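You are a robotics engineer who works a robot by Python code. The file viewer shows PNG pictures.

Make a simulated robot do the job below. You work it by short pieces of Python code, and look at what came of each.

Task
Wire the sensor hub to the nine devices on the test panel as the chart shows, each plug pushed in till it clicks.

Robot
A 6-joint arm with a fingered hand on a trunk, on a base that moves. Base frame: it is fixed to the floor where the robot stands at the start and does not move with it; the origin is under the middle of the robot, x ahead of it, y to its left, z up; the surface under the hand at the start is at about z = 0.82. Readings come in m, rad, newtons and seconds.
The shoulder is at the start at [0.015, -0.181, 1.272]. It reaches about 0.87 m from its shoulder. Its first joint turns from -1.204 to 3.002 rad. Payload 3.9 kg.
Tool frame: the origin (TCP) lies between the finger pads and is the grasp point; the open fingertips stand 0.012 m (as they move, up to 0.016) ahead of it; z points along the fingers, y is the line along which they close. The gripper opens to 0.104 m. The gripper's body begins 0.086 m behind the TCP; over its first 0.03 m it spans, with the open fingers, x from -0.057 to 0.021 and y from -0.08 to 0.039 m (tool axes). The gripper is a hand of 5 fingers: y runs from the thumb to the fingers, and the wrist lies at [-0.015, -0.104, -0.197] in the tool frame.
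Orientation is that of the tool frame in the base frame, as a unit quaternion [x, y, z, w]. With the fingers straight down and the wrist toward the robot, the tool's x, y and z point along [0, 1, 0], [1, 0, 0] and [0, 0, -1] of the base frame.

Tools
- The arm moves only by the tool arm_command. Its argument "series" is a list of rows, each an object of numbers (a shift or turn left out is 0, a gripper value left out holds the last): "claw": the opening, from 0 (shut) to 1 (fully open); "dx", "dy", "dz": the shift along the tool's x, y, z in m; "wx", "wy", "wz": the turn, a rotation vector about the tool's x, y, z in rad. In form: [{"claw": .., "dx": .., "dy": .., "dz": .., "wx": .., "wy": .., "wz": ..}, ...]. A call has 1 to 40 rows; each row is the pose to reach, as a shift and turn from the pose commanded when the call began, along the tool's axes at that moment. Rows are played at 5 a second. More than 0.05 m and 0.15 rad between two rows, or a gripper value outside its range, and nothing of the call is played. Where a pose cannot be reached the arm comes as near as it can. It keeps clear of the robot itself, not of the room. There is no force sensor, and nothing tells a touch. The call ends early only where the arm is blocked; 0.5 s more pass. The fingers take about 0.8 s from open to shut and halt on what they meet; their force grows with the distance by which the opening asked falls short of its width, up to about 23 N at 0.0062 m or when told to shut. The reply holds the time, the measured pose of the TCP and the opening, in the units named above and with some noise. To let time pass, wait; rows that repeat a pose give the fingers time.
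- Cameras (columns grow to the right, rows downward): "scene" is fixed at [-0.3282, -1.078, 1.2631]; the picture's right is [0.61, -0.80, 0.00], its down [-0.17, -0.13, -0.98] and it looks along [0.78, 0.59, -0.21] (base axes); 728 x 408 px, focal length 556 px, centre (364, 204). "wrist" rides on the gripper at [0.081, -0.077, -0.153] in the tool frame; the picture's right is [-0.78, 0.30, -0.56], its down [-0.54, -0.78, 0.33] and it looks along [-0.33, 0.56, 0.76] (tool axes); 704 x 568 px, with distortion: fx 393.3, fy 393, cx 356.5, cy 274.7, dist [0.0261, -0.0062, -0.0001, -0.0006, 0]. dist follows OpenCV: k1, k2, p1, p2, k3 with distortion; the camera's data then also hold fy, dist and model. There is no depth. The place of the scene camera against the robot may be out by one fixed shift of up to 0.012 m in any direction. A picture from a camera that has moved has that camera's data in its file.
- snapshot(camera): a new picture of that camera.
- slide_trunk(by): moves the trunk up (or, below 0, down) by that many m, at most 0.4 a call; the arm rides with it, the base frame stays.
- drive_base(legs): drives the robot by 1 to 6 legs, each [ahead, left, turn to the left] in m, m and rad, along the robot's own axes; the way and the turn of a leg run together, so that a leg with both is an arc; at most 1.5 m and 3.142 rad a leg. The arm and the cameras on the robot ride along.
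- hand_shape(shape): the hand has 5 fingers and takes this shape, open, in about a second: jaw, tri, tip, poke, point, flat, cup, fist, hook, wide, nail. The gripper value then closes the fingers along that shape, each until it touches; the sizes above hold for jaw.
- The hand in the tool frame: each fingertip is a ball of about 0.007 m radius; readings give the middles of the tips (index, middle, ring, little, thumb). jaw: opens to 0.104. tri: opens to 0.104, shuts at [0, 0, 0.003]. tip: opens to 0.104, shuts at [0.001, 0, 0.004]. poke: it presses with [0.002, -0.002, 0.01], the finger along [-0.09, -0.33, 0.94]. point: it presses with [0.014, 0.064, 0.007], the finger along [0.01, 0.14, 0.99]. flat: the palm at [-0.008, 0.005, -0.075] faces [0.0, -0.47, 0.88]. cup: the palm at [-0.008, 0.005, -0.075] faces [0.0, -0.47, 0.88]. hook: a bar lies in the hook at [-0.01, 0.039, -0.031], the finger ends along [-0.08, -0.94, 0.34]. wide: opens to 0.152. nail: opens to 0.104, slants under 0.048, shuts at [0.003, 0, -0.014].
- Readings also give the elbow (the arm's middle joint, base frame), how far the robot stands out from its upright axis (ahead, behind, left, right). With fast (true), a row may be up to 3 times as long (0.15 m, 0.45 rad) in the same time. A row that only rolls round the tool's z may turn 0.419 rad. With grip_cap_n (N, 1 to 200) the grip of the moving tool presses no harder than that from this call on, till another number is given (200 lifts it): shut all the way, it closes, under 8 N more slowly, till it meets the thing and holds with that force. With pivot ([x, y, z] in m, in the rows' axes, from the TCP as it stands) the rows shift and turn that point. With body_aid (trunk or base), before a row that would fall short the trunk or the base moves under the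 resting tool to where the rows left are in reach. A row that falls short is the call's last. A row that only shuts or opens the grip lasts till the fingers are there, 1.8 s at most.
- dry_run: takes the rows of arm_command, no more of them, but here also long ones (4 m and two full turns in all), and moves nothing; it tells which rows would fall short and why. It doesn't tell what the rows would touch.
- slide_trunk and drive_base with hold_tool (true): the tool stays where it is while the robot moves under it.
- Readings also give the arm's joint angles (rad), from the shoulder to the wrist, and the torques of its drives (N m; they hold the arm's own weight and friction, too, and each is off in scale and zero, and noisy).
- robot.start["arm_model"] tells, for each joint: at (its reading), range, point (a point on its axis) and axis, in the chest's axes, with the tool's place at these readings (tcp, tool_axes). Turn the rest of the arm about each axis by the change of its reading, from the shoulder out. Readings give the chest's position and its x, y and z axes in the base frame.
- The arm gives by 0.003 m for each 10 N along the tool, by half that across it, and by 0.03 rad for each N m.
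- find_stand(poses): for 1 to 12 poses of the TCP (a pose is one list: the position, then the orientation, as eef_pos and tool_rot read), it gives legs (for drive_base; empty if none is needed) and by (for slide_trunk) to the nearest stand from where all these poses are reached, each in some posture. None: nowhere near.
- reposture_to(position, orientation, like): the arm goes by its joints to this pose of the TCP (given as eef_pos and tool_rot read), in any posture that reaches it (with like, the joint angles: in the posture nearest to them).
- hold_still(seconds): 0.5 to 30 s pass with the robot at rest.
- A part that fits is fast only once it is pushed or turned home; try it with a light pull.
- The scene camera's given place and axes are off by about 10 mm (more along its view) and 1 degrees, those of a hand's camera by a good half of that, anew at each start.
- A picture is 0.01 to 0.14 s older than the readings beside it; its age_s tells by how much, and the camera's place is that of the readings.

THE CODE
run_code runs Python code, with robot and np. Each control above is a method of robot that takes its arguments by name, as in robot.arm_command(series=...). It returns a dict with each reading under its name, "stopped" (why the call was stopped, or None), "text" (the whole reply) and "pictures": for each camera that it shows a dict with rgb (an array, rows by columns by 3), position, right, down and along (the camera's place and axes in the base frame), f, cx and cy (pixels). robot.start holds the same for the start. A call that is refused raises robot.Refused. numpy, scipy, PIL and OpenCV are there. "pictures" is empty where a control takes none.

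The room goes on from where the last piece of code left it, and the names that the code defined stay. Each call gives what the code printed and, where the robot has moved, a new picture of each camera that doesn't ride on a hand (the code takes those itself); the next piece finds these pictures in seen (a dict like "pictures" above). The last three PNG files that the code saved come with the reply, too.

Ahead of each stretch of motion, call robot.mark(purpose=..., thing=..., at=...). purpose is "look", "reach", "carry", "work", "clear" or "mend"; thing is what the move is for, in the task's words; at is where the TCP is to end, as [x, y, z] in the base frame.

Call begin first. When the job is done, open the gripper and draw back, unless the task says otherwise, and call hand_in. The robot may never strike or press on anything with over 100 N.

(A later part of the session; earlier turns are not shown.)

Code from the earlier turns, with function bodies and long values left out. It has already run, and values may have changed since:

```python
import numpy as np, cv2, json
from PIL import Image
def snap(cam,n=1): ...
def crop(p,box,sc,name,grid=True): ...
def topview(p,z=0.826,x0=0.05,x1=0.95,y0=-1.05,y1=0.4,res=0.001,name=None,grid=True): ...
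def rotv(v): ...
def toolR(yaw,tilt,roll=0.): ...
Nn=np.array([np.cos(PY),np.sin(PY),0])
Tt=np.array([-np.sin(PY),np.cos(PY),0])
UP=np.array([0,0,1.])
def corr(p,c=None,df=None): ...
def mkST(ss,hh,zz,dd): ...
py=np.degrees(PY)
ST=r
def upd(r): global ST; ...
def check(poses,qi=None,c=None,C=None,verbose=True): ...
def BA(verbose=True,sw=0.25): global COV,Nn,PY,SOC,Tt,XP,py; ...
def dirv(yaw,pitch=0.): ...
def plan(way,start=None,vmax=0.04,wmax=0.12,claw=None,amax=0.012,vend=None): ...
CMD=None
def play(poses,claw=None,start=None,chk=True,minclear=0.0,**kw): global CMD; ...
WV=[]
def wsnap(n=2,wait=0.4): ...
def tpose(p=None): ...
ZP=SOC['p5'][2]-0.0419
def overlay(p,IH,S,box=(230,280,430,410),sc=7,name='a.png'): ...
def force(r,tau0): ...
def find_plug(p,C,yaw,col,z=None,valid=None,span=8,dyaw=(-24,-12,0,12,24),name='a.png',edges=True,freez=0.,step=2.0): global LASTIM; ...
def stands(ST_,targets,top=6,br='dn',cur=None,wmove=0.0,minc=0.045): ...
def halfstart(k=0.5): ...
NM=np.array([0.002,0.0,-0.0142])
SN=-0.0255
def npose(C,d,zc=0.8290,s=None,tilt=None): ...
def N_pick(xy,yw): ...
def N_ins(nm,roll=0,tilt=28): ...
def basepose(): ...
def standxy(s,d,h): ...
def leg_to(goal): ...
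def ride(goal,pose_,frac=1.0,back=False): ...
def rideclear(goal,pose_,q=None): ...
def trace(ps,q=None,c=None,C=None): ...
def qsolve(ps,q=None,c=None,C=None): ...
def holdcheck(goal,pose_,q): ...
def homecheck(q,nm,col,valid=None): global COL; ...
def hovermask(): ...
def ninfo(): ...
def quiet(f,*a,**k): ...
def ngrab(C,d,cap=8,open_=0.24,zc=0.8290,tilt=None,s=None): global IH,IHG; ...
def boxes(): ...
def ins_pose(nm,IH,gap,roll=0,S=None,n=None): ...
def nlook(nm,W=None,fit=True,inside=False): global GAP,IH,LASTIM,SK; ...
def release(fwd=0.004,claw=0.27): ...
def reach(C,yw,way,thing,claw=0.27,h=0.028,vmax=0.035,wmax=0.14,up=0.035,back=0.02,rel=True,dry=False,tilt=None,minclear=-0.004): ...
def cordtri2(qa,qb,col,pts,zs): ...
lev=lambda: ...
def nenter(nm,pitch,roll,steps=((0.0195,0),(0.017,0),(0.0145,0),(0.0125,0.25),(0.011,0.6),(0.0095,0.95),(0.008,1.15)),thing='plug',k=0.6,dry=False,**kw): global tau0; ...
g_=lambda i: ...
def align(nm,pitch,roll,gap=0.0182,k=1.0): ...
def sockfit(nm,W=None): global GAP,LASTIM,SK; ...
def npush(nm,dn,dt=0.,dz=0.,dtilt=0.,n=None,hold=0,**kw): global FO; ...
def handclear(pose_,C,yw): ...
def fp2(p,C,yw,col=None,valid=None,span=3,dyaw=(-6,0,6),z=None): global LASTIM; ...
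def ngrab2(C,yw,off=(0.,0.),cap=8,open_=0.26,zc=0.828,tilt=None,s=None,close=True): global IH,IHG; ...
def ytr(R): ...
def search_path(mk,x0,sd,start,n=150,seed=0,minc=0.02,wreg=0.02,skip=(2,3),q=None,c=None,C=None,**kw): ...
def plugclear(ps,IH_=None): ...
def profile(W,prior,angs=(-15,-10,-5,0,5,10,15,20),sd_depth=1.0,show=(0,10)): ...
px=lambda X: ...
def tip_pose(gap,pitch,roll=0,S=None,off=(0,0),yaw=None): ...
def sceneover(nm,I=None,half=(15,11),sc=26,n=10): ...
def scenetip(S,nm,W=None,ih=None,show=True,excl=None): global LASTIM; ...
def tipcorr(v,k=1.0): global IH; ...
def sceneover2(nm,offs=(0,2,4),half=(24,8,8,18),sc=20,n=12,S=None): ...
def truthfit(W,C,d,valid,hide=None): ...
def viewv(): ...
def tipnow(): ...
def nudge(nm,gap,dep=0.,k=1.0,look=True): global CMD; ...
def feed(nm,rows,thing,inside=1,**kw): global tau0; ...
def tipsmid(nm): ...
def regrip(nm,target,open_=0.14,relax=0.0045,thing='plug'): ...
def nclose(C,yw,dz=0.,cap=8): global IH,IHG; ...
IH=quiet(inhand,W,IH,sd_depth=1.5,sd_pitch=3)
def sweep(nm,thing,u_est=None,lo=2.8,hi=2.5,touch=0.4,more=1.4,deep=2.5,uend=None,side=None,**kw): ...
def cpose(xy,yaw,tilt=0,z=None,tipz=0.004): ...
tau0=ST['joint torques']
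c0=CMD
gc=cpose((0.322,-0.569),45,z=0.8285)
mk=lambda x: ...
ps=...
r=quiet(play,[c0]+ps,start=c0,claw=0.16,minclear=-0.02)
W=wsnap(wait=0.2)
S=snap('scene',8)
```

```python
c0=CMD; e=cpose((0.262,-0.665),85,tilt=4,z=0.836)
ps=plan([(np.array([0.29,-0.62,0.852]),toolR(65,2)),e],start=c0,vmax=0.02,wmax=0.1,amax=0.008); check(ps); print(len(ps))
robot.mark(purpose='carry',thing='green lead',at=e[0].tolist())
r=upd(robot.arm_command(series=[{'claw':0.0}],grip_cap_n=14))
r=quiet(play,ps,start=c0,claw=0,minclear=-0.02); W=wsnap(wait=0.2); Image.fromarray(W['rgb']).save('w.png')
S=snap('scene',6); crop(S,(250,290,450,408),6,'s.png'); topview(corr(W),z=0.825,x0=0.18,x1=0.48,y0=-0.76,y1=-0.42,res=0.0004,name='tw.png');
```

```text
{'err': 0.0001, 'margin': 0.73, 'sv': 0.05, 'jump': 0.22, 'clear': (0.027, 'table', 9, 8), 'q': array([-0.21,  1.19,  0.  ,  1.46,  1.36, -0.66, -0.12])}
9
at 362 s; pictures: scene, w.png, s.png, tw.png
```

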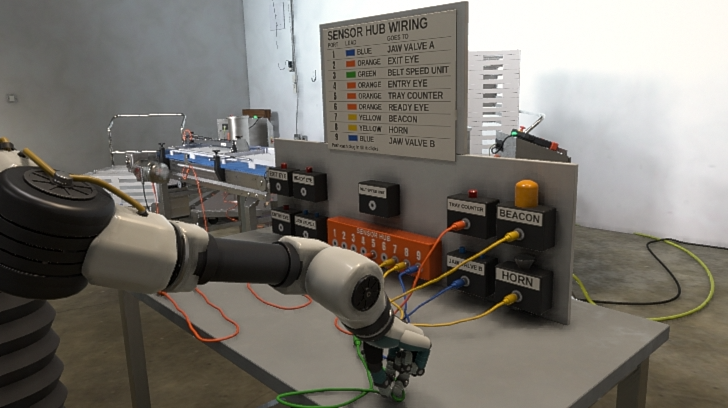

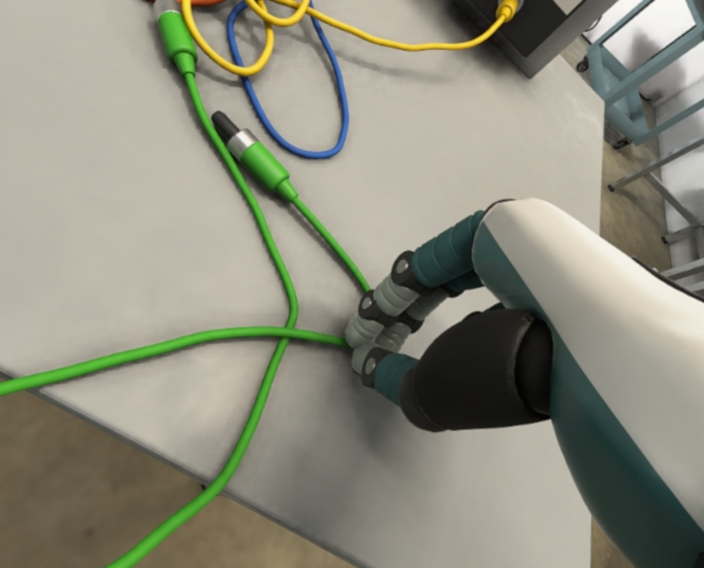

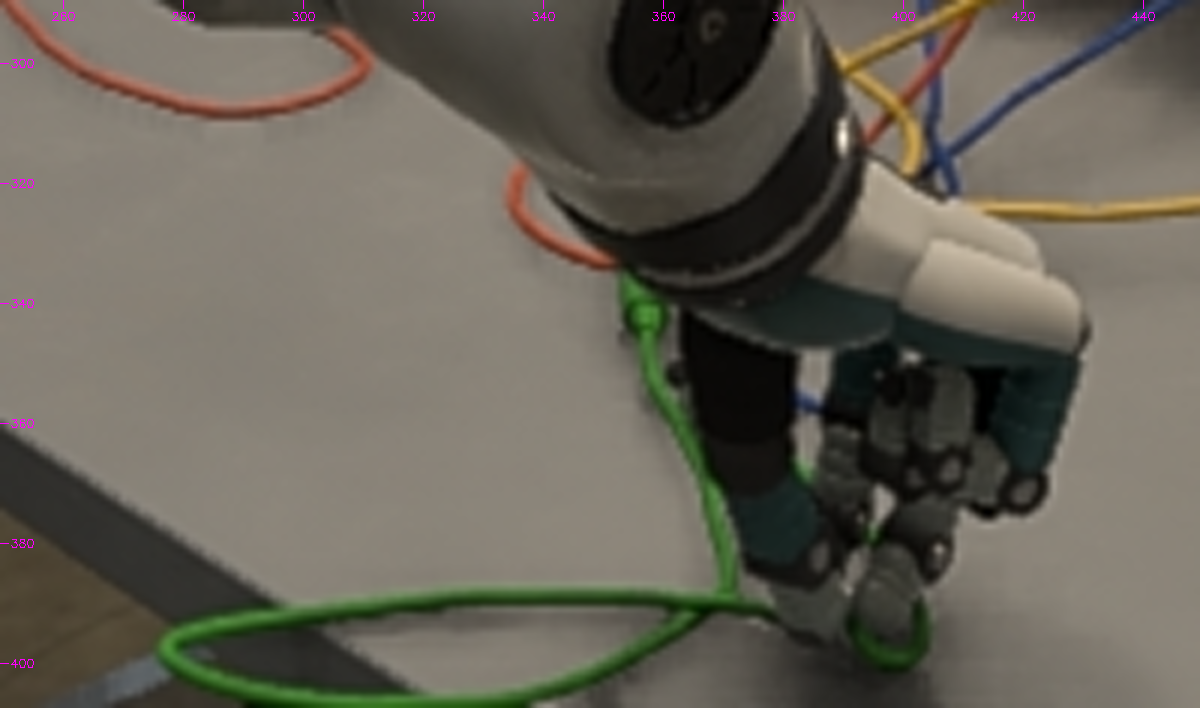

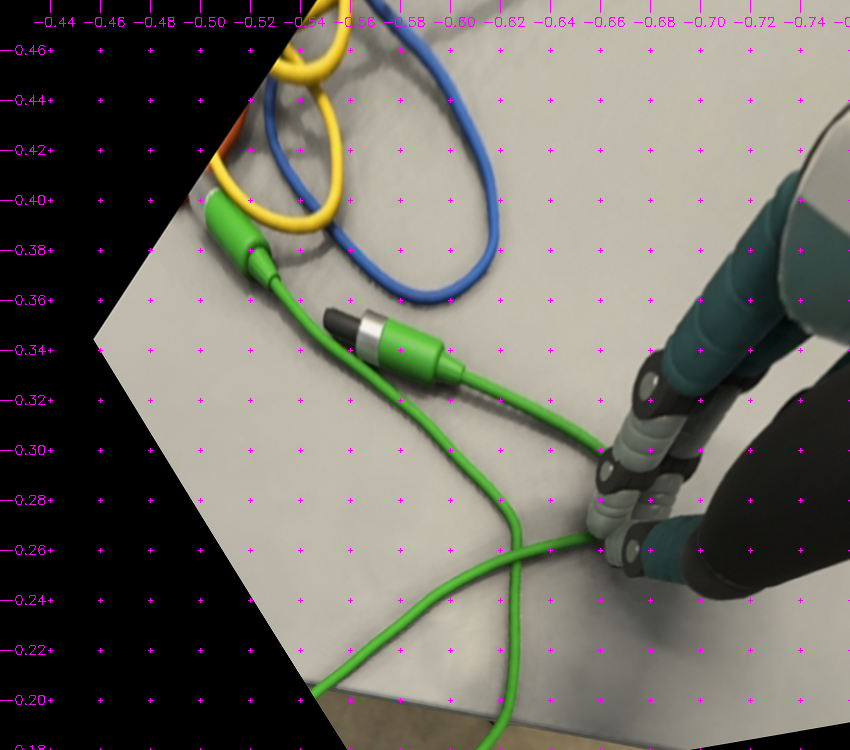

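```python
c0=CMD; e=cpose((0.285,-0.775),72,tilt=6,z=0.842)
ps=plan([cpose((0.272,-0.71),78,tilt=6,z=0.856),e],start=c0,vmax=0.02,wmax=0.1,amax=0.008); check(ps); print(len(ps))
r=quiet(play,ps,start=c0,claw=0,minclear=-0.02); W=wsnap(wait=0.2); Image.fromarray(W['rgb']).save('w.png')
topview(corr(W),z=0.825,x0=0.18,x1=0.48,y0=-0.86,y1=-0.48,res=0.0004,name='tw.png');
```

```text
{'err': 0.0001, 'margin': 0.71, 'sv': 0.031, 'jump': 0.14, 'clear': (0.03, 'table', 9, 0), 'q': array([ 0.48,  0.97,  0.  ,  0.74,  1.21, -0.94, -0.47])}
8
at 364 s; pictures: scene, w.png, tw.png
```

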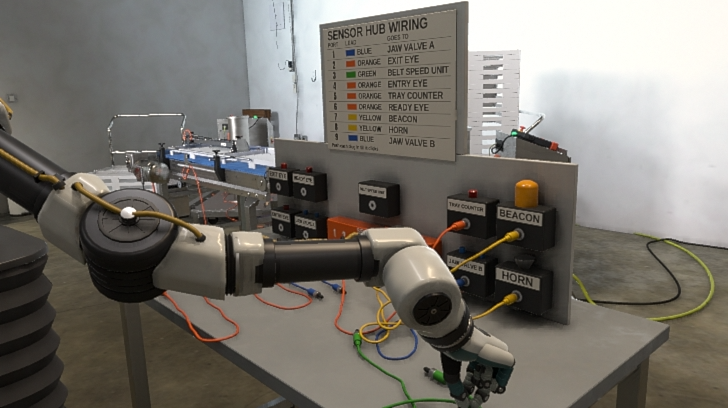

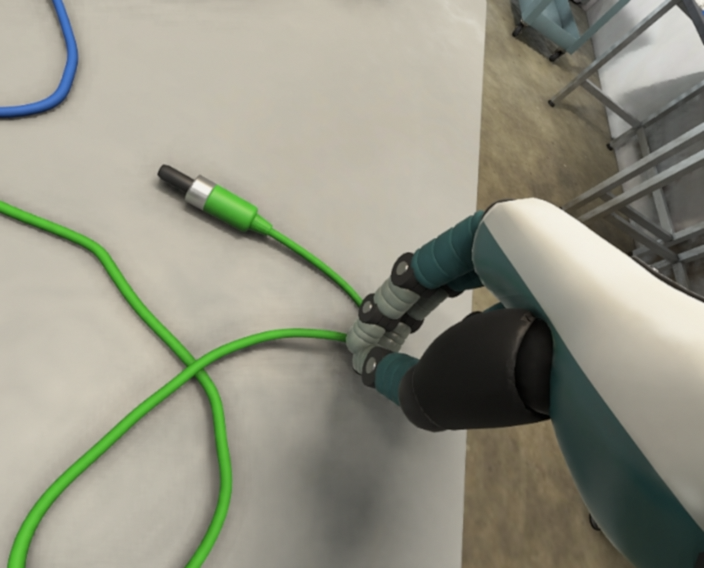

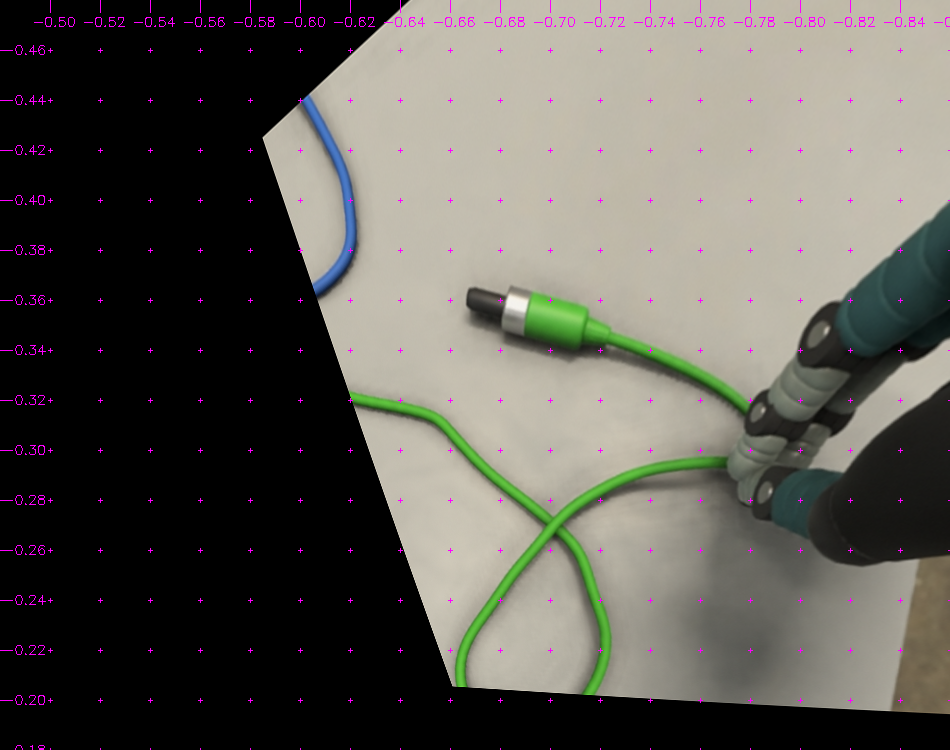

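```python
c0=CMD; ps=[c0,(c0[0]+UP*0.012,c0[1])]+plan([(c0[0]+UP*0.045+np.array([0,0.005,0]),c0[1]),(np.array([0.33,-0.66,0.93]),toolR(55,12,0))],start=(c0[0]+UP*0.012,c0[1]),vmax=0.035,wmax=0.13); check(ps)
robot.mark(purpose='clear',thing='green lead',at=ps[-1][0].tolist())
r=quiet(play,ps,start=c0,claw=0.3,minclear=-0.02); W=wsnap(wait=0.3); Image.fromarray(W['rgb']).save('w.png')
S=snap('scene',6); Oc1=find_plug(S,np.array([0.405,0.015,ZP]),68,'orange',span=12,edges=False,name='a.png'); Oc2=find_plug(S,np.array([0.34,0.02,ZP]),72,'orange',span=12,edges=False,name=None)
G=mkST(np.arange(-0.3,0.35,0.025),np.arange(-10,61,4),[-0.01],[0.02,-0.02,-0.06,-0.1])
ins6=N_ins('p6',0,28)+N_ins('p6',0,35)[1:]
stands(G,N_pick(*Oc1)+ins6,top=6,minc=0.03,cur=(-0.09,-0.1,-2,-0.01),wmove=0.2); stands(G,ins6,top=3,minc=0.03);
```

```text
{'err': 0.0, 'margin': 0.74, 'sv': 0.033, 'jump': 0.27, 'clear': (0.033, 'table', 9, 0), 'q': array([ 0.01,  1.13,  0.  ,  1.58,  0.88, -0.93,  0.74])}
plug at [0.3986 0.0033 0.8287] yaw 78.5 shift [ -2.7 -12.8] 
plug at [0.3314 0.0163 0.8287] yaw 80.7 shift [-5.5 -4.5] 
s -0.12 d -0.10 h 50 z -0.01 margins [0.52 0.37 0.41 0.39 0.46] clear [0.08 0.11 0.1  0.1  0.09]
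s -0.15 d -0.10 h 50 z -0.01 margins [0.56 0.42 0.39 0.37 0.46] clear [0.08 0.11 0.1  0.1  0.09]
s -0.10 d -0.10 h 46 z -0.01 margins [0.5  0.36 0.44 0.37 0.46] clear [0.08 0.11 0.1  0.1  0.09]
s -0.12 d -0.10 h 46 z -0.01 margins [0.55 0.4  0.43 0.35 0.45] clear [0.08 0.11 0.1  0.1  0.09]
s -0.07 d -0.10 h 42 z -0.01 margins [0.49 0.34 0.48 0.34 0.45] clear [0.08 0.12 0.1  0.1  0.09]
s -0.17 d -0.10 h 54 z -0.01 margins [0.58 0.44 0.36 0.37 0.43] clear [0.08 0.1  0.1  0.1  0.09]
s 0.10 d 0.02 h 10 z -0.01 margins [0.6  0.72 0.78] clear [0.09 0.08 0.09]
s 0.13 d 0.02 h 10 z -0.01 margins [0.63 0.7  0.76] clear [0.09 0.08 0.09]
s 0.15 d 0.02 h 14 z -0.01 margins [0.63 0.7  0.75] clear [0.1  0.08 0.09]
at 368 s; pictures: scene, w.png, a.png
```

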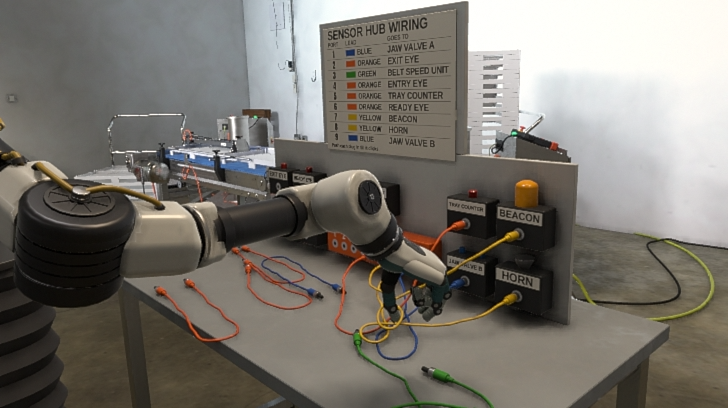

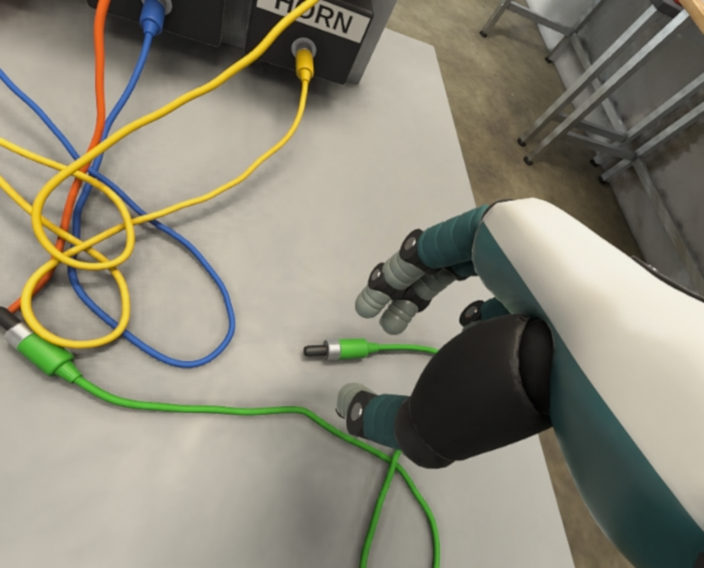

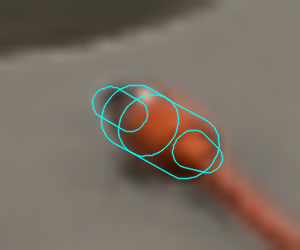

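```python
G=mkST(np.arange(-0.15,0.1,0.02),np.arange(30,55,2),[-0.01],[-0.04,-0.06,-0.08,-0.1])
sh6=[(SOC['p6']-Nn*g,toolR(py,35,0)) for g in (0.06,0.028)]
stands(G,N_pick(*Oc1)[:1]+[(N_pick(*Oc1)[0][0]+UP*0.03,N_pick(*Oc1)[0][1])]+ins6[:1]+[(SOC['p6']+Nn*(SN-0.007)-toolR(py,28)@NM,toolR(py,28))]+sh6,top=8,minc=0.03,cur=(-0.09,-0.1,-2,-0.01),wmove=0.1);
```

```text
s -0.11 d -0.10 h 44 z -0.01 margins [0.54 0.45 0.45 0.46 0.47 0.54] clear [0.08 0.11 0.1  0.1  0.1  0.1 ]
s -0.11 d -0.10 h 42 z -0.01 margins [0.53 0.46 0.46 0.44 0.5  0.56] clear [0.09 0.12 0.1  0.1  0.1  0.1 ]
s -0.13 d -0.10 h 44 z -0.01 margins [0.52 0.49 0.44 0.44 0.47 0.54] clear [0.08 0.11 0.1  0.1  0.1  0.1 ]
s -0.09 d -0.10 h 40 z -0.01 margins [0.53 0.44 0.49 0.43 0.52 0.56] clear [0.09 0.12 0.1  0.1  0.1  0.1 ]
s -0.09 d -0.10 h 42 z -0.01 margins [0.52 0.43 0.47 0.45 0.5  0.56] clear [0.08 0.11 0.1  0.1  0.1  0.1 ]
s -0.09 d -0.08 h 38 z -0.01 margins [0.43 0.42 0.44 0.54 0.48 0.59] clear [0.09 0.12 0.1  0.1  0.1  0.1 ]
s -0.07 d -0.10 h 38 z -0.01 margins [0.51 0.42 0.52 0.42 0.55 0.55] clear [0.09 0.12 0.1  0.1  0.1  0.1 ]
s -0.11 d -0.10 h 46 z -0.01 margins [0.52 0.43 0.43 0.46 0.42 0.5 ] clear [0.08 0.11 0.1  0.1  0.1  0.1 ]
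at 368 s; pictures: none, as the robot has not moved
```

```python
goal=standxy(-0.08,-0.09,39); gp,gR=npose(Oc1[0],dirv(np.radians(Oc1[1]-3)),zc=0.828); pre=ride(goal,(gp+UP*0.075,gR),back=True); print(leg_to(goal),pre[0],ytr(pre[1]))
c0=CMD; ps=plan([pre],start=c0,vmax=0.04,wmax=0.13); o=check(ps); print(len(ps),rideclear(goal,pre,o['q']))
robot.mark(purpose='reach',thing='orange plug for port 6',at=gp.tolist())
quiet(play,ps,start=c0,claw=list(np.linspace(0.4,0.9,len(ps))))
r=upd(robot.hand_shape(shape='nail')); r=upd(robot.drive_base(legs=[leg_to(goal)])); print(r['stopped'],r['time_s'],basepose())
W=wsnap(); Image.fromarray(W['rgb']).save('w.png'); COL='orange'
Oc1=find_plug(W,Oc1[0],Oc1[1],'orange',span=10,name='a.png')
```

```text
[0.012442030272330084, -0.0023959264394877145, 0.7166784082777885] [ 0.2892 -0.3555  0.8896] [34.4234 29.      0.    ]
{'err': 0.0, 'margin': 0.3, 'sv': 0.037, 'jump': 0.21, 'clear': (0.068, 'table', 4, 10), 'q': array([-0.16,  0.07,  0.  ,  2.21, -0.23, -1.29,  1.12])}
11 (0.066, 'table', 4)
None 373.9 [-0.1038 -0.068   0.692 ]
plug at [0.3971 0.0026 0.8287] yaw 74.1 shift [-3.  -0.3] n 110 med 0.15
at 374 s; pictures: scene, w.png, a.png
```

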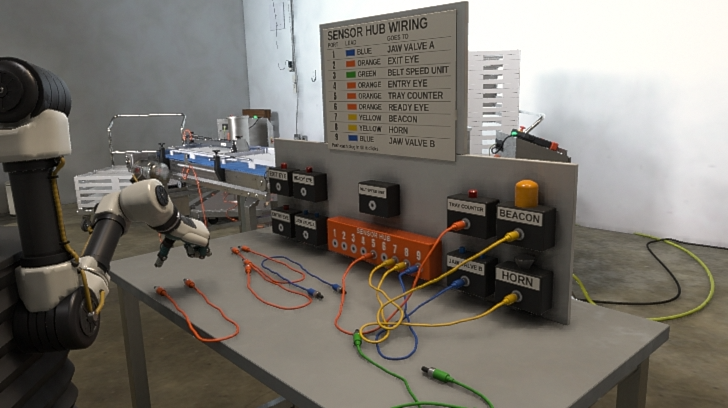

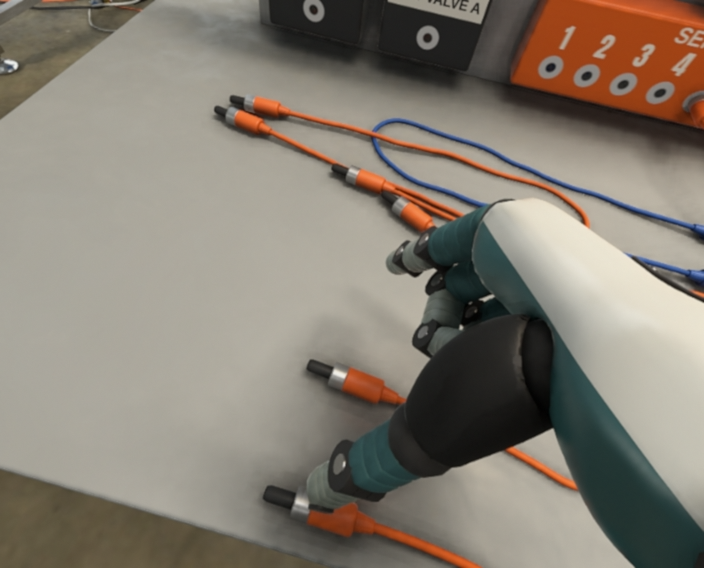

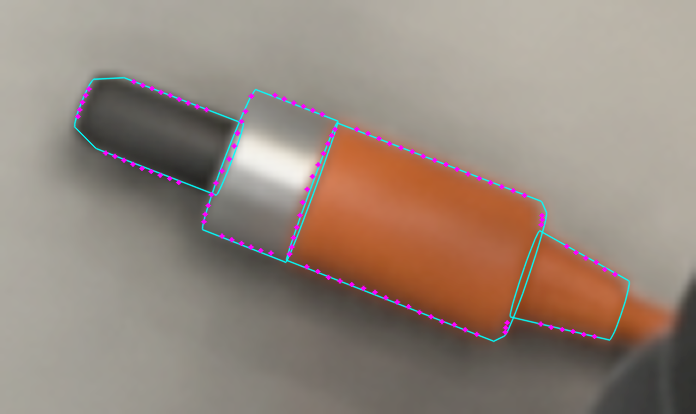

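```python
C,yw=Oc1; SG6=-0.027; gp,gR=npose(C,dirv(np.radians(yw)),zc=0.828,s=SG6); st=tpose()
ps=plan([(gp+UP*0.024,gR)],start=st,vmax=0.014,amax=0.008,vend=0.006); n=len(ps); print(n)
quiet(play,ps,start=st,claw=list(np.maximum(0.26,np.linspace(0.75,0.1,n)))); W=wsnap(wait=0.2); C,yw=fp2(W,C,yw,span=2)
def ngrab3(C,yw,s=None,tilt=None,zc=0.8275,off=(0,0),cap=8,open_=0.25):
    W=ngrab2(C,yw,off=off,tilt=tilt,s=s,zc=zc,close=False,open_=open_); Cc,yc=fp2(W,C,yw,span=2); P,R=tpose(); g=R.T@(Cc+dirv(np.radians(yc))*(SN if s is None else s)-P)-NM; f=np.array(ST['fingertips'])
    zt=(P+f@R.T)[[0,4],2]; print('plug - pinch (tool)',(g*1e3).round(1),'tips z',zt.round(4)); return Cc,yc,zt.mean()
Cc,yc,zt=ngrab3(C,yw,s=SG6); Image.fromarray(WV[-1]['rgb']).save('w.png')
```

```text
5
plug at [0.3977 0.0017 0.8287] yaw 74.2 shift [ 0.7 -0.9] inliers 92
curled tips [[-8.0, -5.0, -47.0], [-25.0, -8.0, -55.0], [-36.0, -8.0, -62.0]] pos err [-0.5 -0.5  0.9]
plug at [0.3979 0.0014 0.8287] yaw 74.2 shift [ 0.1 -0.3] inliers 91
plug - pinch (tool) [ 1.8 -0.1 -0.8] tips z [0.8277 0.8273]
at 377 s; pictures: scene, w.png
```

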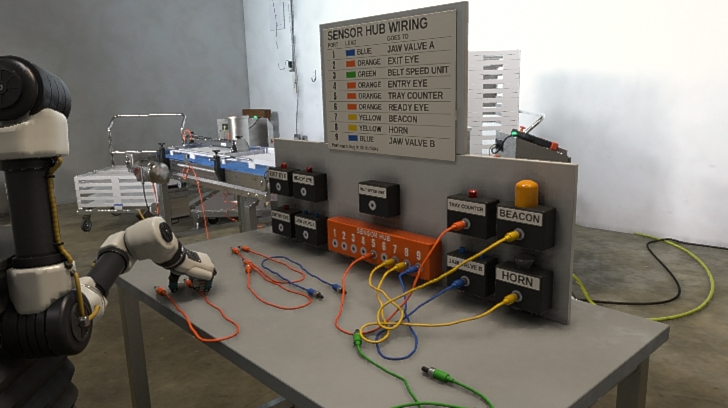

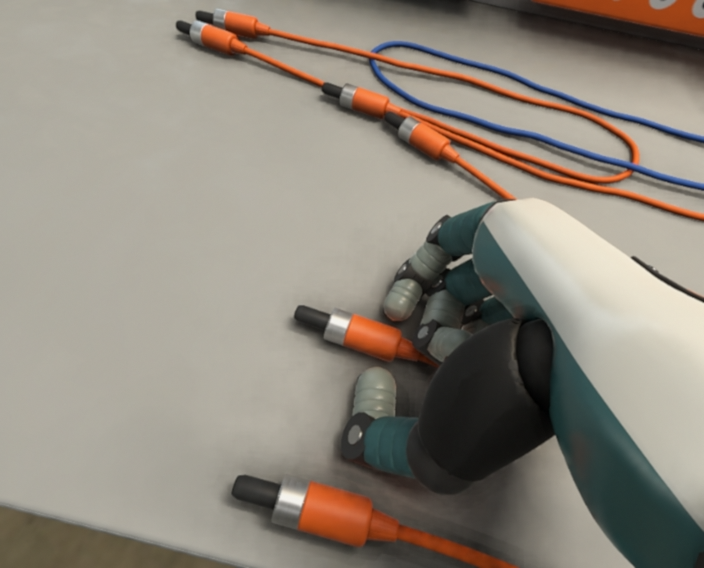

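```python
W=nclose(Cc,yc); overlay(W,IH,SOC['p7'],box=(265,280,435,390),sc=5,name='a.png')
SK=SOC['p6'].copy(); ROLL=2; PITCH=-1; YAWP=0; c0=CMD; pre=tip_pose(0.032,PITCH,ROLL); pre2=tip_pose(0.055,PITCH,ROLL)
mk=lambda x:[(c0[0]+np.array([0.004,0,0.04]),c0[1]),(np.array([x[0],-0.10,x[1]]),toolR(x[2],x[3],x[4])),(np.array([x[5],-0.26,x[6]]),toolR(x[7],x[8],x[9])),(pre2[0]+UP*0.022,pre2[1]),pre]
ps,x=search_path(mk,[0.50,0.905,45,28,0, 0.585,0.91,8,28,0],[.015,.008,6,3,4]*2,c0,n=100,vmax=0.035,wmax=0.14,amax=0.012,vend=0.007,skip=(2,5)); print(plugclear(ps)); trace(ps[::2])
```

```text
tcp off [-0.1 -1.4 -0. ]
t 378.5 plug z 0.8298 tips above plug -1.8 -1.1 tips s -27.3 y plug -2.8 tips 9.8 -13.2 level at tilt 30.0 yaw 0.3 reading 9.0
score 66
cost 0.27 [ 0.501  0.905 45.    28.     0.353  0.586  0.91   8.    28.117 -0.646] 18 rows
{'err': 0.0, 'margin': 0.33, 'sv': 0.079, 'jump': 0.12, 'clear': (0.003, 'table', 4, 0), 'q': array([ 0.34,  0.69,  0.  ,  1.07, -0.12, -1.5 ,  2.38])}
(0.015, 'hub', 0, 17)
0 [ 0.393 -0.019  0.825] e 0.0000 [-0.22  0.08  0.    2.03 -0.27 -1.06  1.23] (0.003, 'table', 4)
1 [ 0.415 -0.034  0.864] e 0.0000 [-0.16  0.15  0.    2.1  -0.26 -1.22  1.31] (0.042, 'table', 4)
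2 [ 0.464 -0.071  0.887] e 0.0000 [-0.07  0.28  0.    2.04 -0.28 -1.39  1.54] (0.065, 'table', 4)
3 [ 0.506 -0.115  0.904] e 0.0000 [ 0.01  0.41  0.    1.95 -0.26 -1.52  1.75] (0.082, 'table', 4)
4 [ 0.539 -0.171  0.907] e 0.0000 [ 0.05  0.54  0.    1.85 -0.21 -1.61  1.95] (0.086, 'table', 4)
5 [ 0.57  -0.229  0.909] e 0.0000 [ 0.1   0.64  0.    1.71 -0.15 -1.67  2.12] (0.088, 'table', 4)
6 [ 0.594 -0.288  0.9  ] e 0.0000 [ 0.16  0.7   0.    1.52 -0.09 -1.68  2.27] (0.069, 'boot p5', 9)
7 [ 0.609 -0.341  0.88 ] e 0.0000 [ 0.22  0.74  0.    1.32 -0.05 -1.63  2.4 ] (0.042, 'boot p7', 9)
8 [ 0.629 -0.351  0.86 ] e 0.0001 [ 0.32  0.7   0.    1.12 -0.1  -1.53  2.38] (0.016, 'boot p7', 9)
at 379 s; pictures: scene, a.png
```

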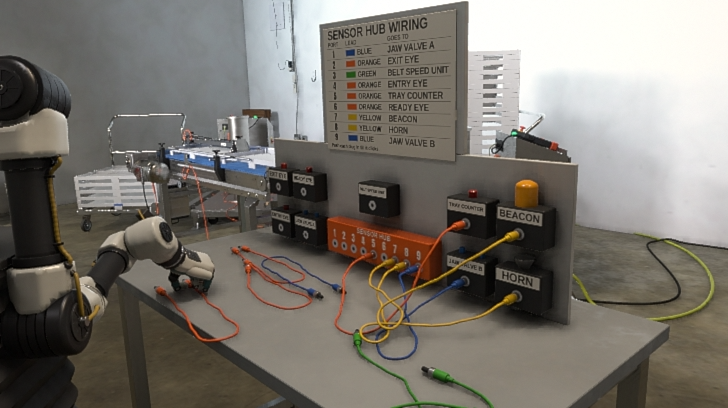

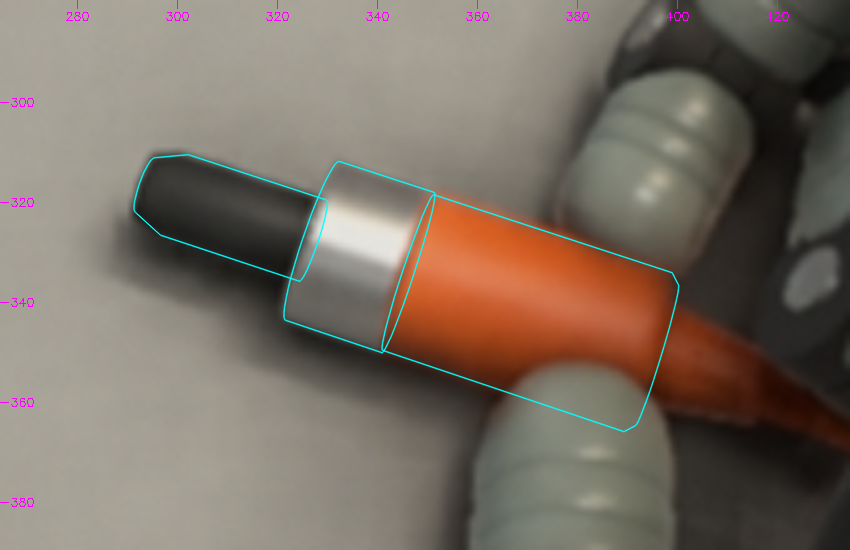

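```python
robot.mark(purpose='carry',thing='orange plug for port 6',at=pre[0].tolist())
play(ps,start=c0,claw=0,grip_cap_n=9,minclear=-0.014); W=wsnap(n=4,wait=0.3); nlook('p6')
Image.fromarray(LASTIM).save('a.png'); Image.fromarray(W['rgb']).save('w.png'); _=profile(W,IH,angs=(-6,-3,0,3,6),show=(),sd_depth=1.5)
```

```text
t 383.2 pos [ 0.6312 -0.3518  0.8587] err mm [-2.   0.2  3.2] mrad [ 1. -9. -3.] gap 0.0081
t 383.2 plug z 0.8714 tips above plug -1.6 0.6 tips s -27.7 y plug -1.9 tips 10.0 -14.3 level at tilt 28.2 yaw 2.2 reading 8.1
rings ['p4', 'p6'] score 71 socket - model [ 0.4 -0.3 -0.2]
collar (n,t,z) mm [-32.25  -0.23   1.61] tip [-16.26   0.22   1.99] yaw,pitch deg [1.6  1.35]
-6 [ 0.5 -0.   1.1  0. ] level tilt 22.7 yaw 4.7 score 63.5 {0: -0.03, 1: 0.05, 2: -0.23, 3: 0.09, 4: 0.18, 5: -0.11, 6: 0.21, 7: -0.55, 8: -1.28, 10: -0.16, 12: 0.36, 14: 0.05}
-3 [ 0.2 -0.   1.5  0. ] level tilt 25.5 yaw 3.5 score 68.2 {0: 0.08, 1: -0.05, 2: -0.09, 3: -0.03, 4: 0.32, 5: -0.18, 6: 0.1, 7: -0.36, 8: -0.37, 10: -0.25, 12: 0.31, 14: 0.18}
0 [ 0.  -0.   0.1  0. ] level tilt 28.2 yaw 2.2 score 70.9 {0: 0.08, 1: -0.1, 2: -0.09, 3: 0.03, 4: 0.24, 5: -0.09, 6: -0.1, 7: -0.15, 8: -0.0, 10: -0.16, 12: -0.02, 14: 0.61}
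3 [-0.2 -0.  -1.   0. ] level tilt 30.9 yaw 0.9 score 65.2 {0: 0.13, 1: -0.11, 2: -0.13, 3: 0.06, 4: 0.16, 5: -0.02, 6: -0.3, 7: 0.19, 8: 0.7, 10: -0.37, 12: -0.13, 14: 0.9}
6 [-0.4 -0.  -0.2  0. ] level tilt 33.7 yaw -0.4 score 59.7 {0: 0.22, 1: -0.28, 2: 0.03, 3: -0.08, 4: 0.27, 5: -0.17, 6: -0.42, 7: 0.15, 10: -0.48, 12: -0.0, 14: 0.72}
at 383 s; pictures: scene, a.png, w.png
```

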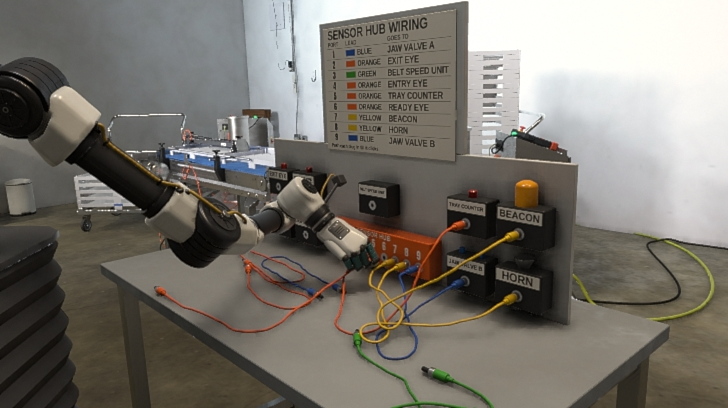

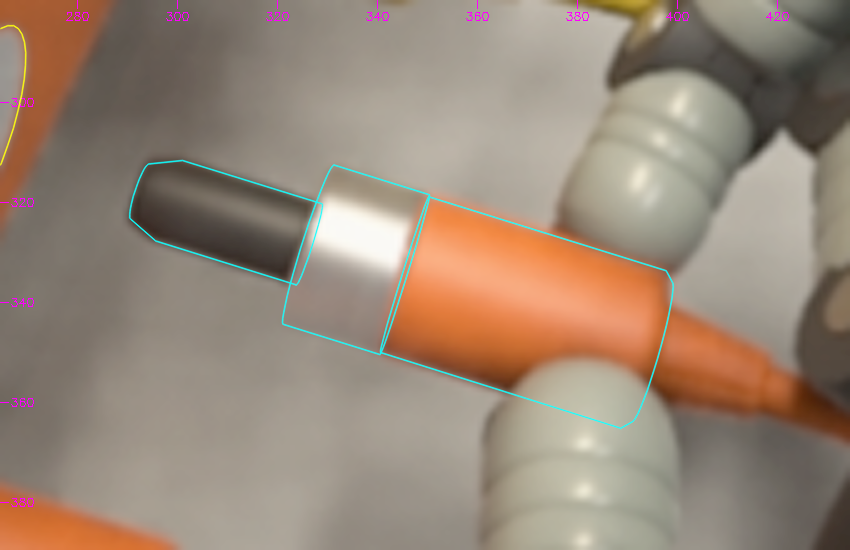

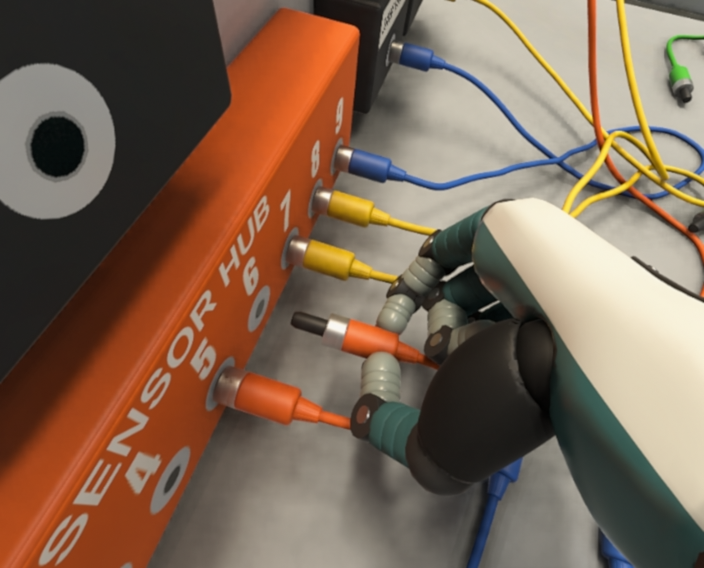

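```python
PITCH=0; YAWP=1; st=halfstart(0.7); tg=tip_pose(0.0182,PITCH,ROLL,off=(0.0003,0.0006)); ps=plan([tg],start=st,vmax=0.006,amax=0.004)+[tg]; check(ps)
quiet(play,ps,start=st,minclear=-0.008); W=wsnap(n=4,wait=0.2); print('pose err',(np.array([Nn,Tt,UP])@(tpose()[0]-CMD[0])*1e3).round(1)); nlook('p6'); Image.fromarray(LASTIM).save('a.png'); crop(W,(250,220,470,450),4,'w.png')
S=snap('scene',8); crop(S,(345,235,420,285),14,'s.png');
```

```text
{'err': 0.0, 'margin': 0.51, 'sv': 0.072, 'jump': 0.06, 'clear': (-0.003, 'boot p7', 9, 2), 'q': array([ 0.43,  0.67,  0.  ,  0.96, -0.15, -1.47,  2.35])}
pose err [-0.4  0.6  0.4]
t 384.1 plug z 0.8707 tips above plug -1.0 1.1 tips s -27.7 y plug -1.6 tips 10.0 -14.3 level at tilt 27.9 yaw 2.4 reading 8.1
rings ['p4', 'p6', 'BELT'] score 68 socket - model [-0.1 -0.1 -0.3]
collar (n,t,z) mm [-18.1    0.34   0.71] tip [-2.1   0.76  0.84] yaw,pitch deg [1.49 0.47]
at 384 s; pictures: scene, a.png, w.png, s.png
```

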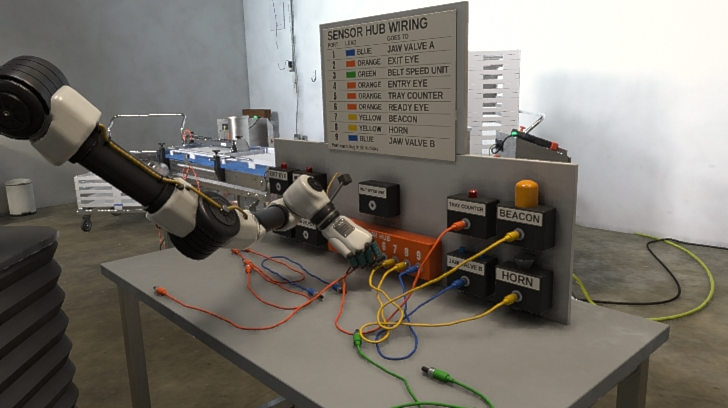

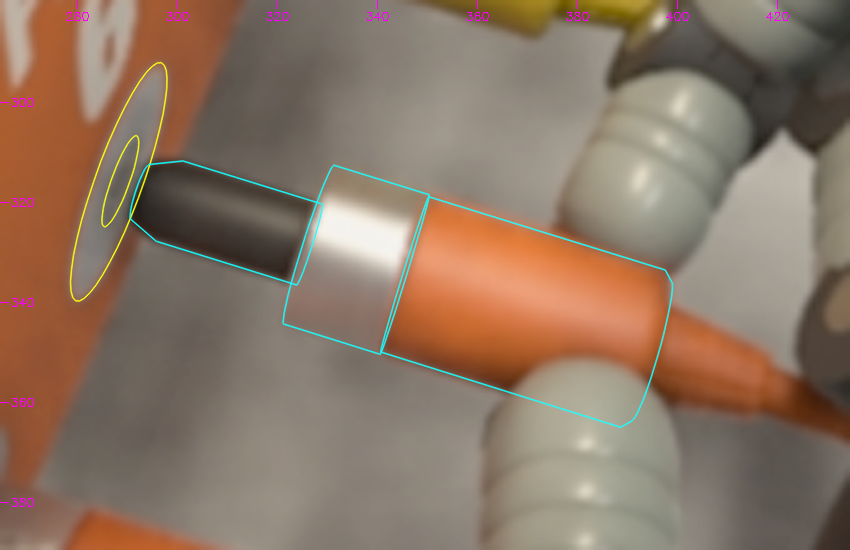

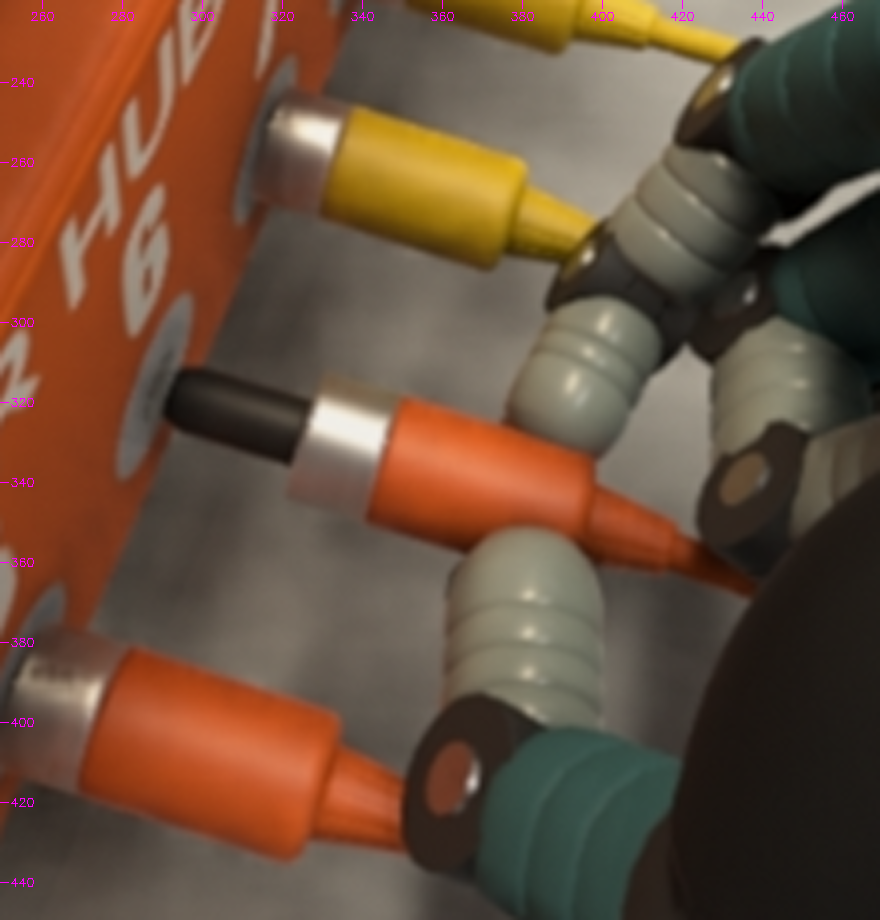

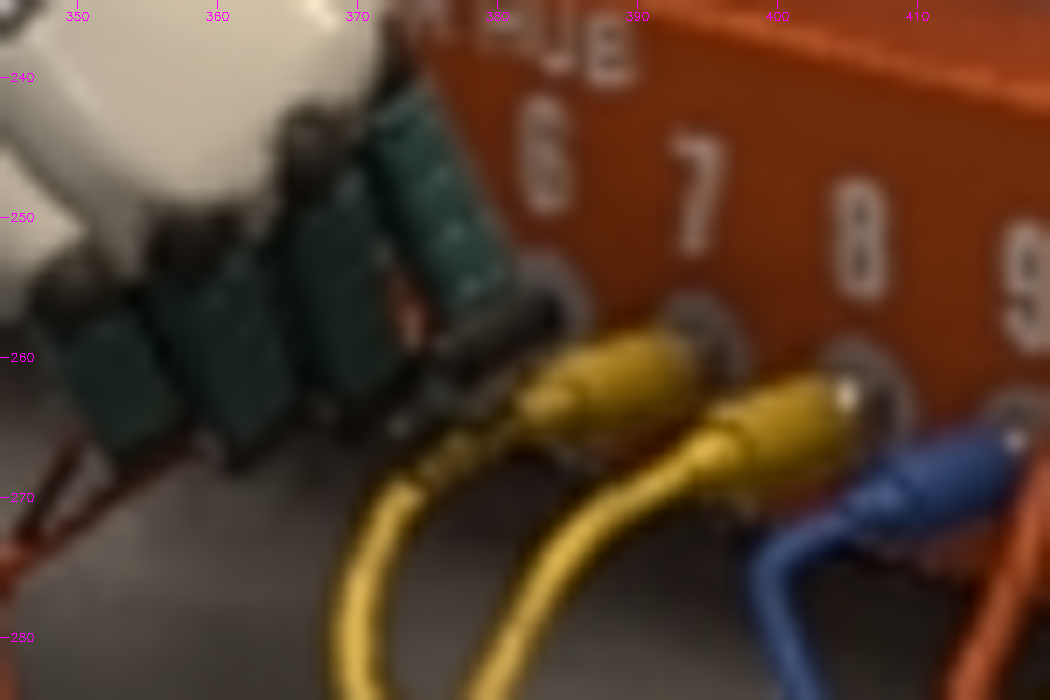

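```python
feed('p6',[(1.2,-0.3,0),(2.6,-0.3,0),(4.2,-0.3,0),(6.0,-0.1,0.2),(7.5,0.1,0.4)],'orange plug for port 6') if False else None
def feed(nm,rows,thing,inside=1,minclear=-0.003,**kw):
    """relative shifts (n,t,z in mm) from where the hand is"""
    global tau0
    B=np.array([Nn,Tt,UP]); st=tpose(); ps=[(st[0]+B.T@np.array(r_)*1e-3,st[1]) for r_ in rows]; tau0=ST['joint torques']
    robot.mark(purpose='work',thing=thing,at=(ps[-1][0]+Nn*0.01).tolist())
    r=quiet(play,ps,start=st,minclear=minclear,**kw); wsnap(wait=0.2)
    print('force',force(r,tau0),'pose err',(B@(tpose()[0]-CMD[0])*1e3).round(1),'clear',check([tpose()],verbose=False)['clear']); return nlook(nm,inside=inside)
feed('p6',[(1.2,-0.3,0),(2.6,-0.3,0),(4.2,-0.3,0),(6.2,-0.1,0.3)],'orange plug for port 6',minclear=-0.01)
Image.fromarray(LASTIM).save('a.png'); crop(WV[-1],(250,220,470,450),4,'w.png');
```

```text
force [ 3.8 -1.6 -2.6] pose err [-1.  -1.4  1.5] clear (-0.005, 'boot p7', 9, 0)
t 385.4 plug z 0.8726 tips above plug -1.0 1.0 tips s -27.6 y plug -1.7 tips 10.0 -14.3 level at tilt 29.9 yaw 3.2 reading 8.1
rings ['p4', 'BELT'] score 64 socket - model [-0.6 -0.6 -0.1]
collar (n,t,z) mm [-12.59  -0.23   1.44] tip [3.39 0.38 1.05] yaw,pitch deg [ 2.18 -1.38]
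at 386 s; pictures: scene, a.png, w.png
```

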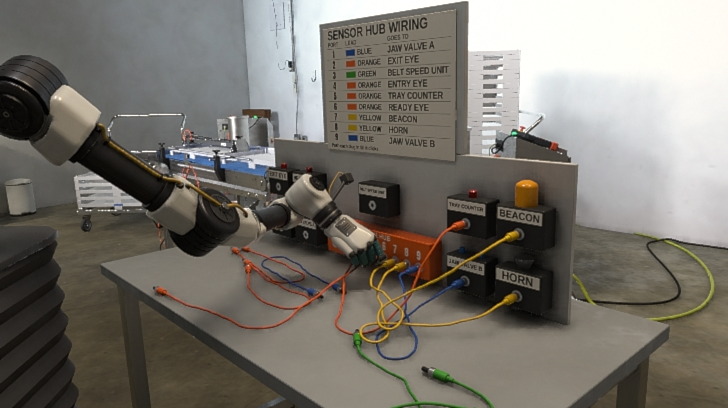

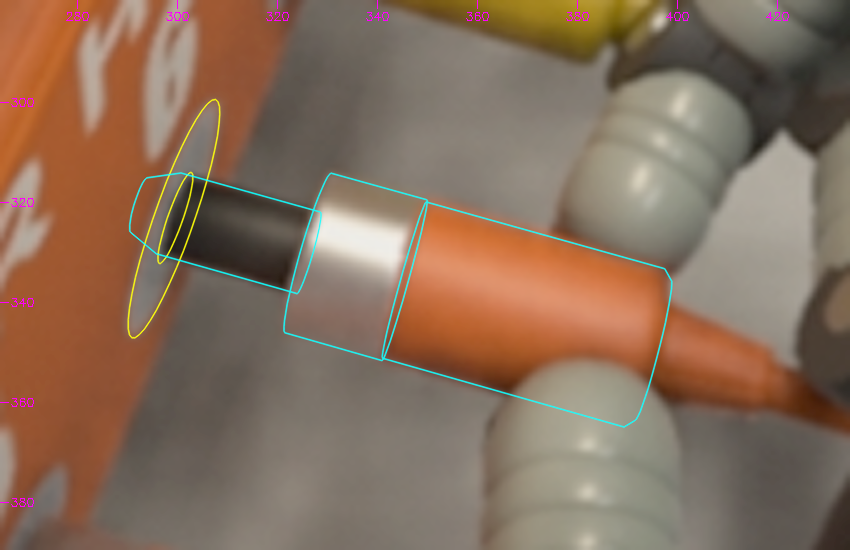

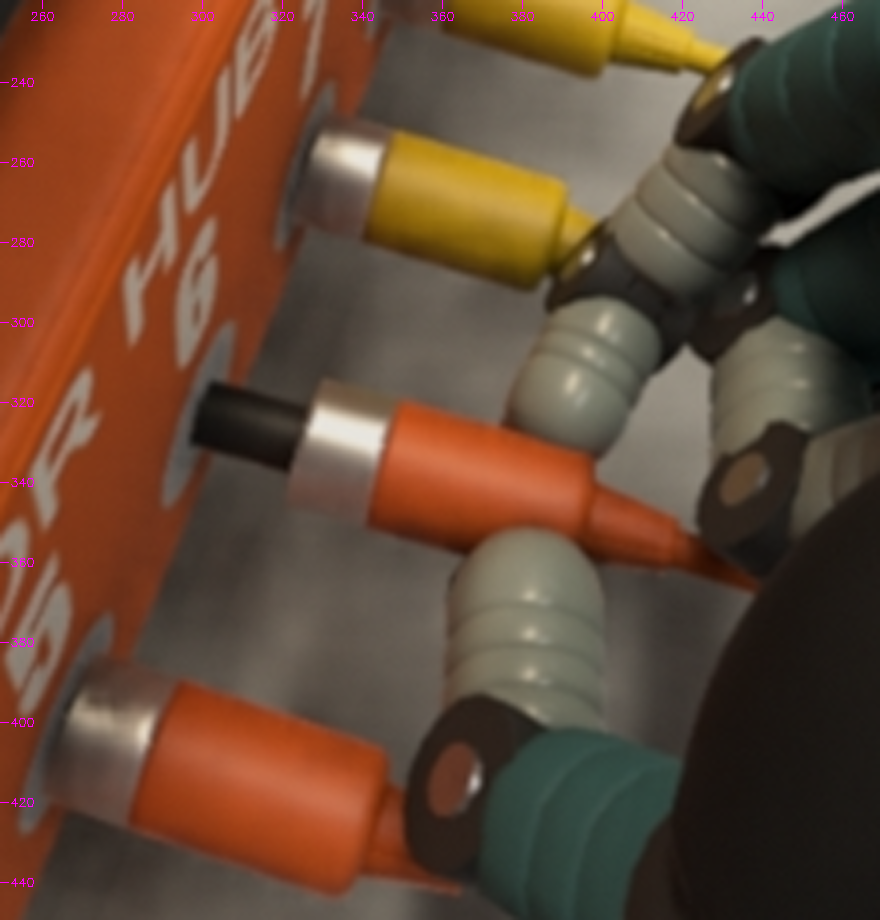

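```python
def npush(nm,dn,dt=0.,dz=0.,dtilt=0.,n=None,hold=0,droll=0.,dyaw=0.,fit=True,**kw):
    global FO
    c0=CMD; n=n or max(2,int(np.ceil(abs(dn)/0.003))); piv=np.array([0.003,-0.002,-0.013]); ps=[c0]*hold
    for k in range(n):
        f=(k+1)/n; g=min(1,1.5*f); R=rotv((Nn*np.radians(droll)+UP*np.radians(dyaw))*g)@c0[1]@rotv(np.array([0,np.radians(dtilt)*g,0])); ps.append((c0[0]+c0[1]@piv-R@piv+Nn*dn*f+(Tt*dt+UP*dz)*g,R))
    r=quiet(play,ps,start=c0,minclear=-0.014,**kw); W=wsnap(wait=0.2); FO=force(r,tau0)
    print('t %.1f force'%r['time_s'],FO,'pose err',(np.array([Nn,Tt,UP])@(tpose()[0]-CMD[0])*1e3).round(1),'clear',check([tpose()],verbose=False)['clear']); return sockfit(nm) if fit else None
x=npush('p6',0.005,0.0012,0.0004,dtilt=3,droll=3,n=3,claw=0,grip_cap_n=12); Image.fromarray(LASTIM).save('a.png'); crop(WV[-1],(250,220,470,450),4,'w.png'); print(ST['fingertips'])
```

```text
t 386.4 force [ 8.9 -2.1 -3.2] pose err [-2.1 -0.7  2.2] clear (-0.006, 'boot p7', 9, 0)
gap 10.5 slant 1.2 (nose toward t 0.94 z -0.35) side -0.2 tips mid (n,t,z) [-37.7   0.2   2.9] rings 1
[[0.0032, 0.01, -0.0123], [-0.0081, -0.0019, -0.0588], [-0.0256, -0.0035, -0.0663], [-0.0373, -0.006, -0.0694], [0.0021, -0.0143, -0.0153]]
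at 386 s; pictures: scene, a.png, w.png
```

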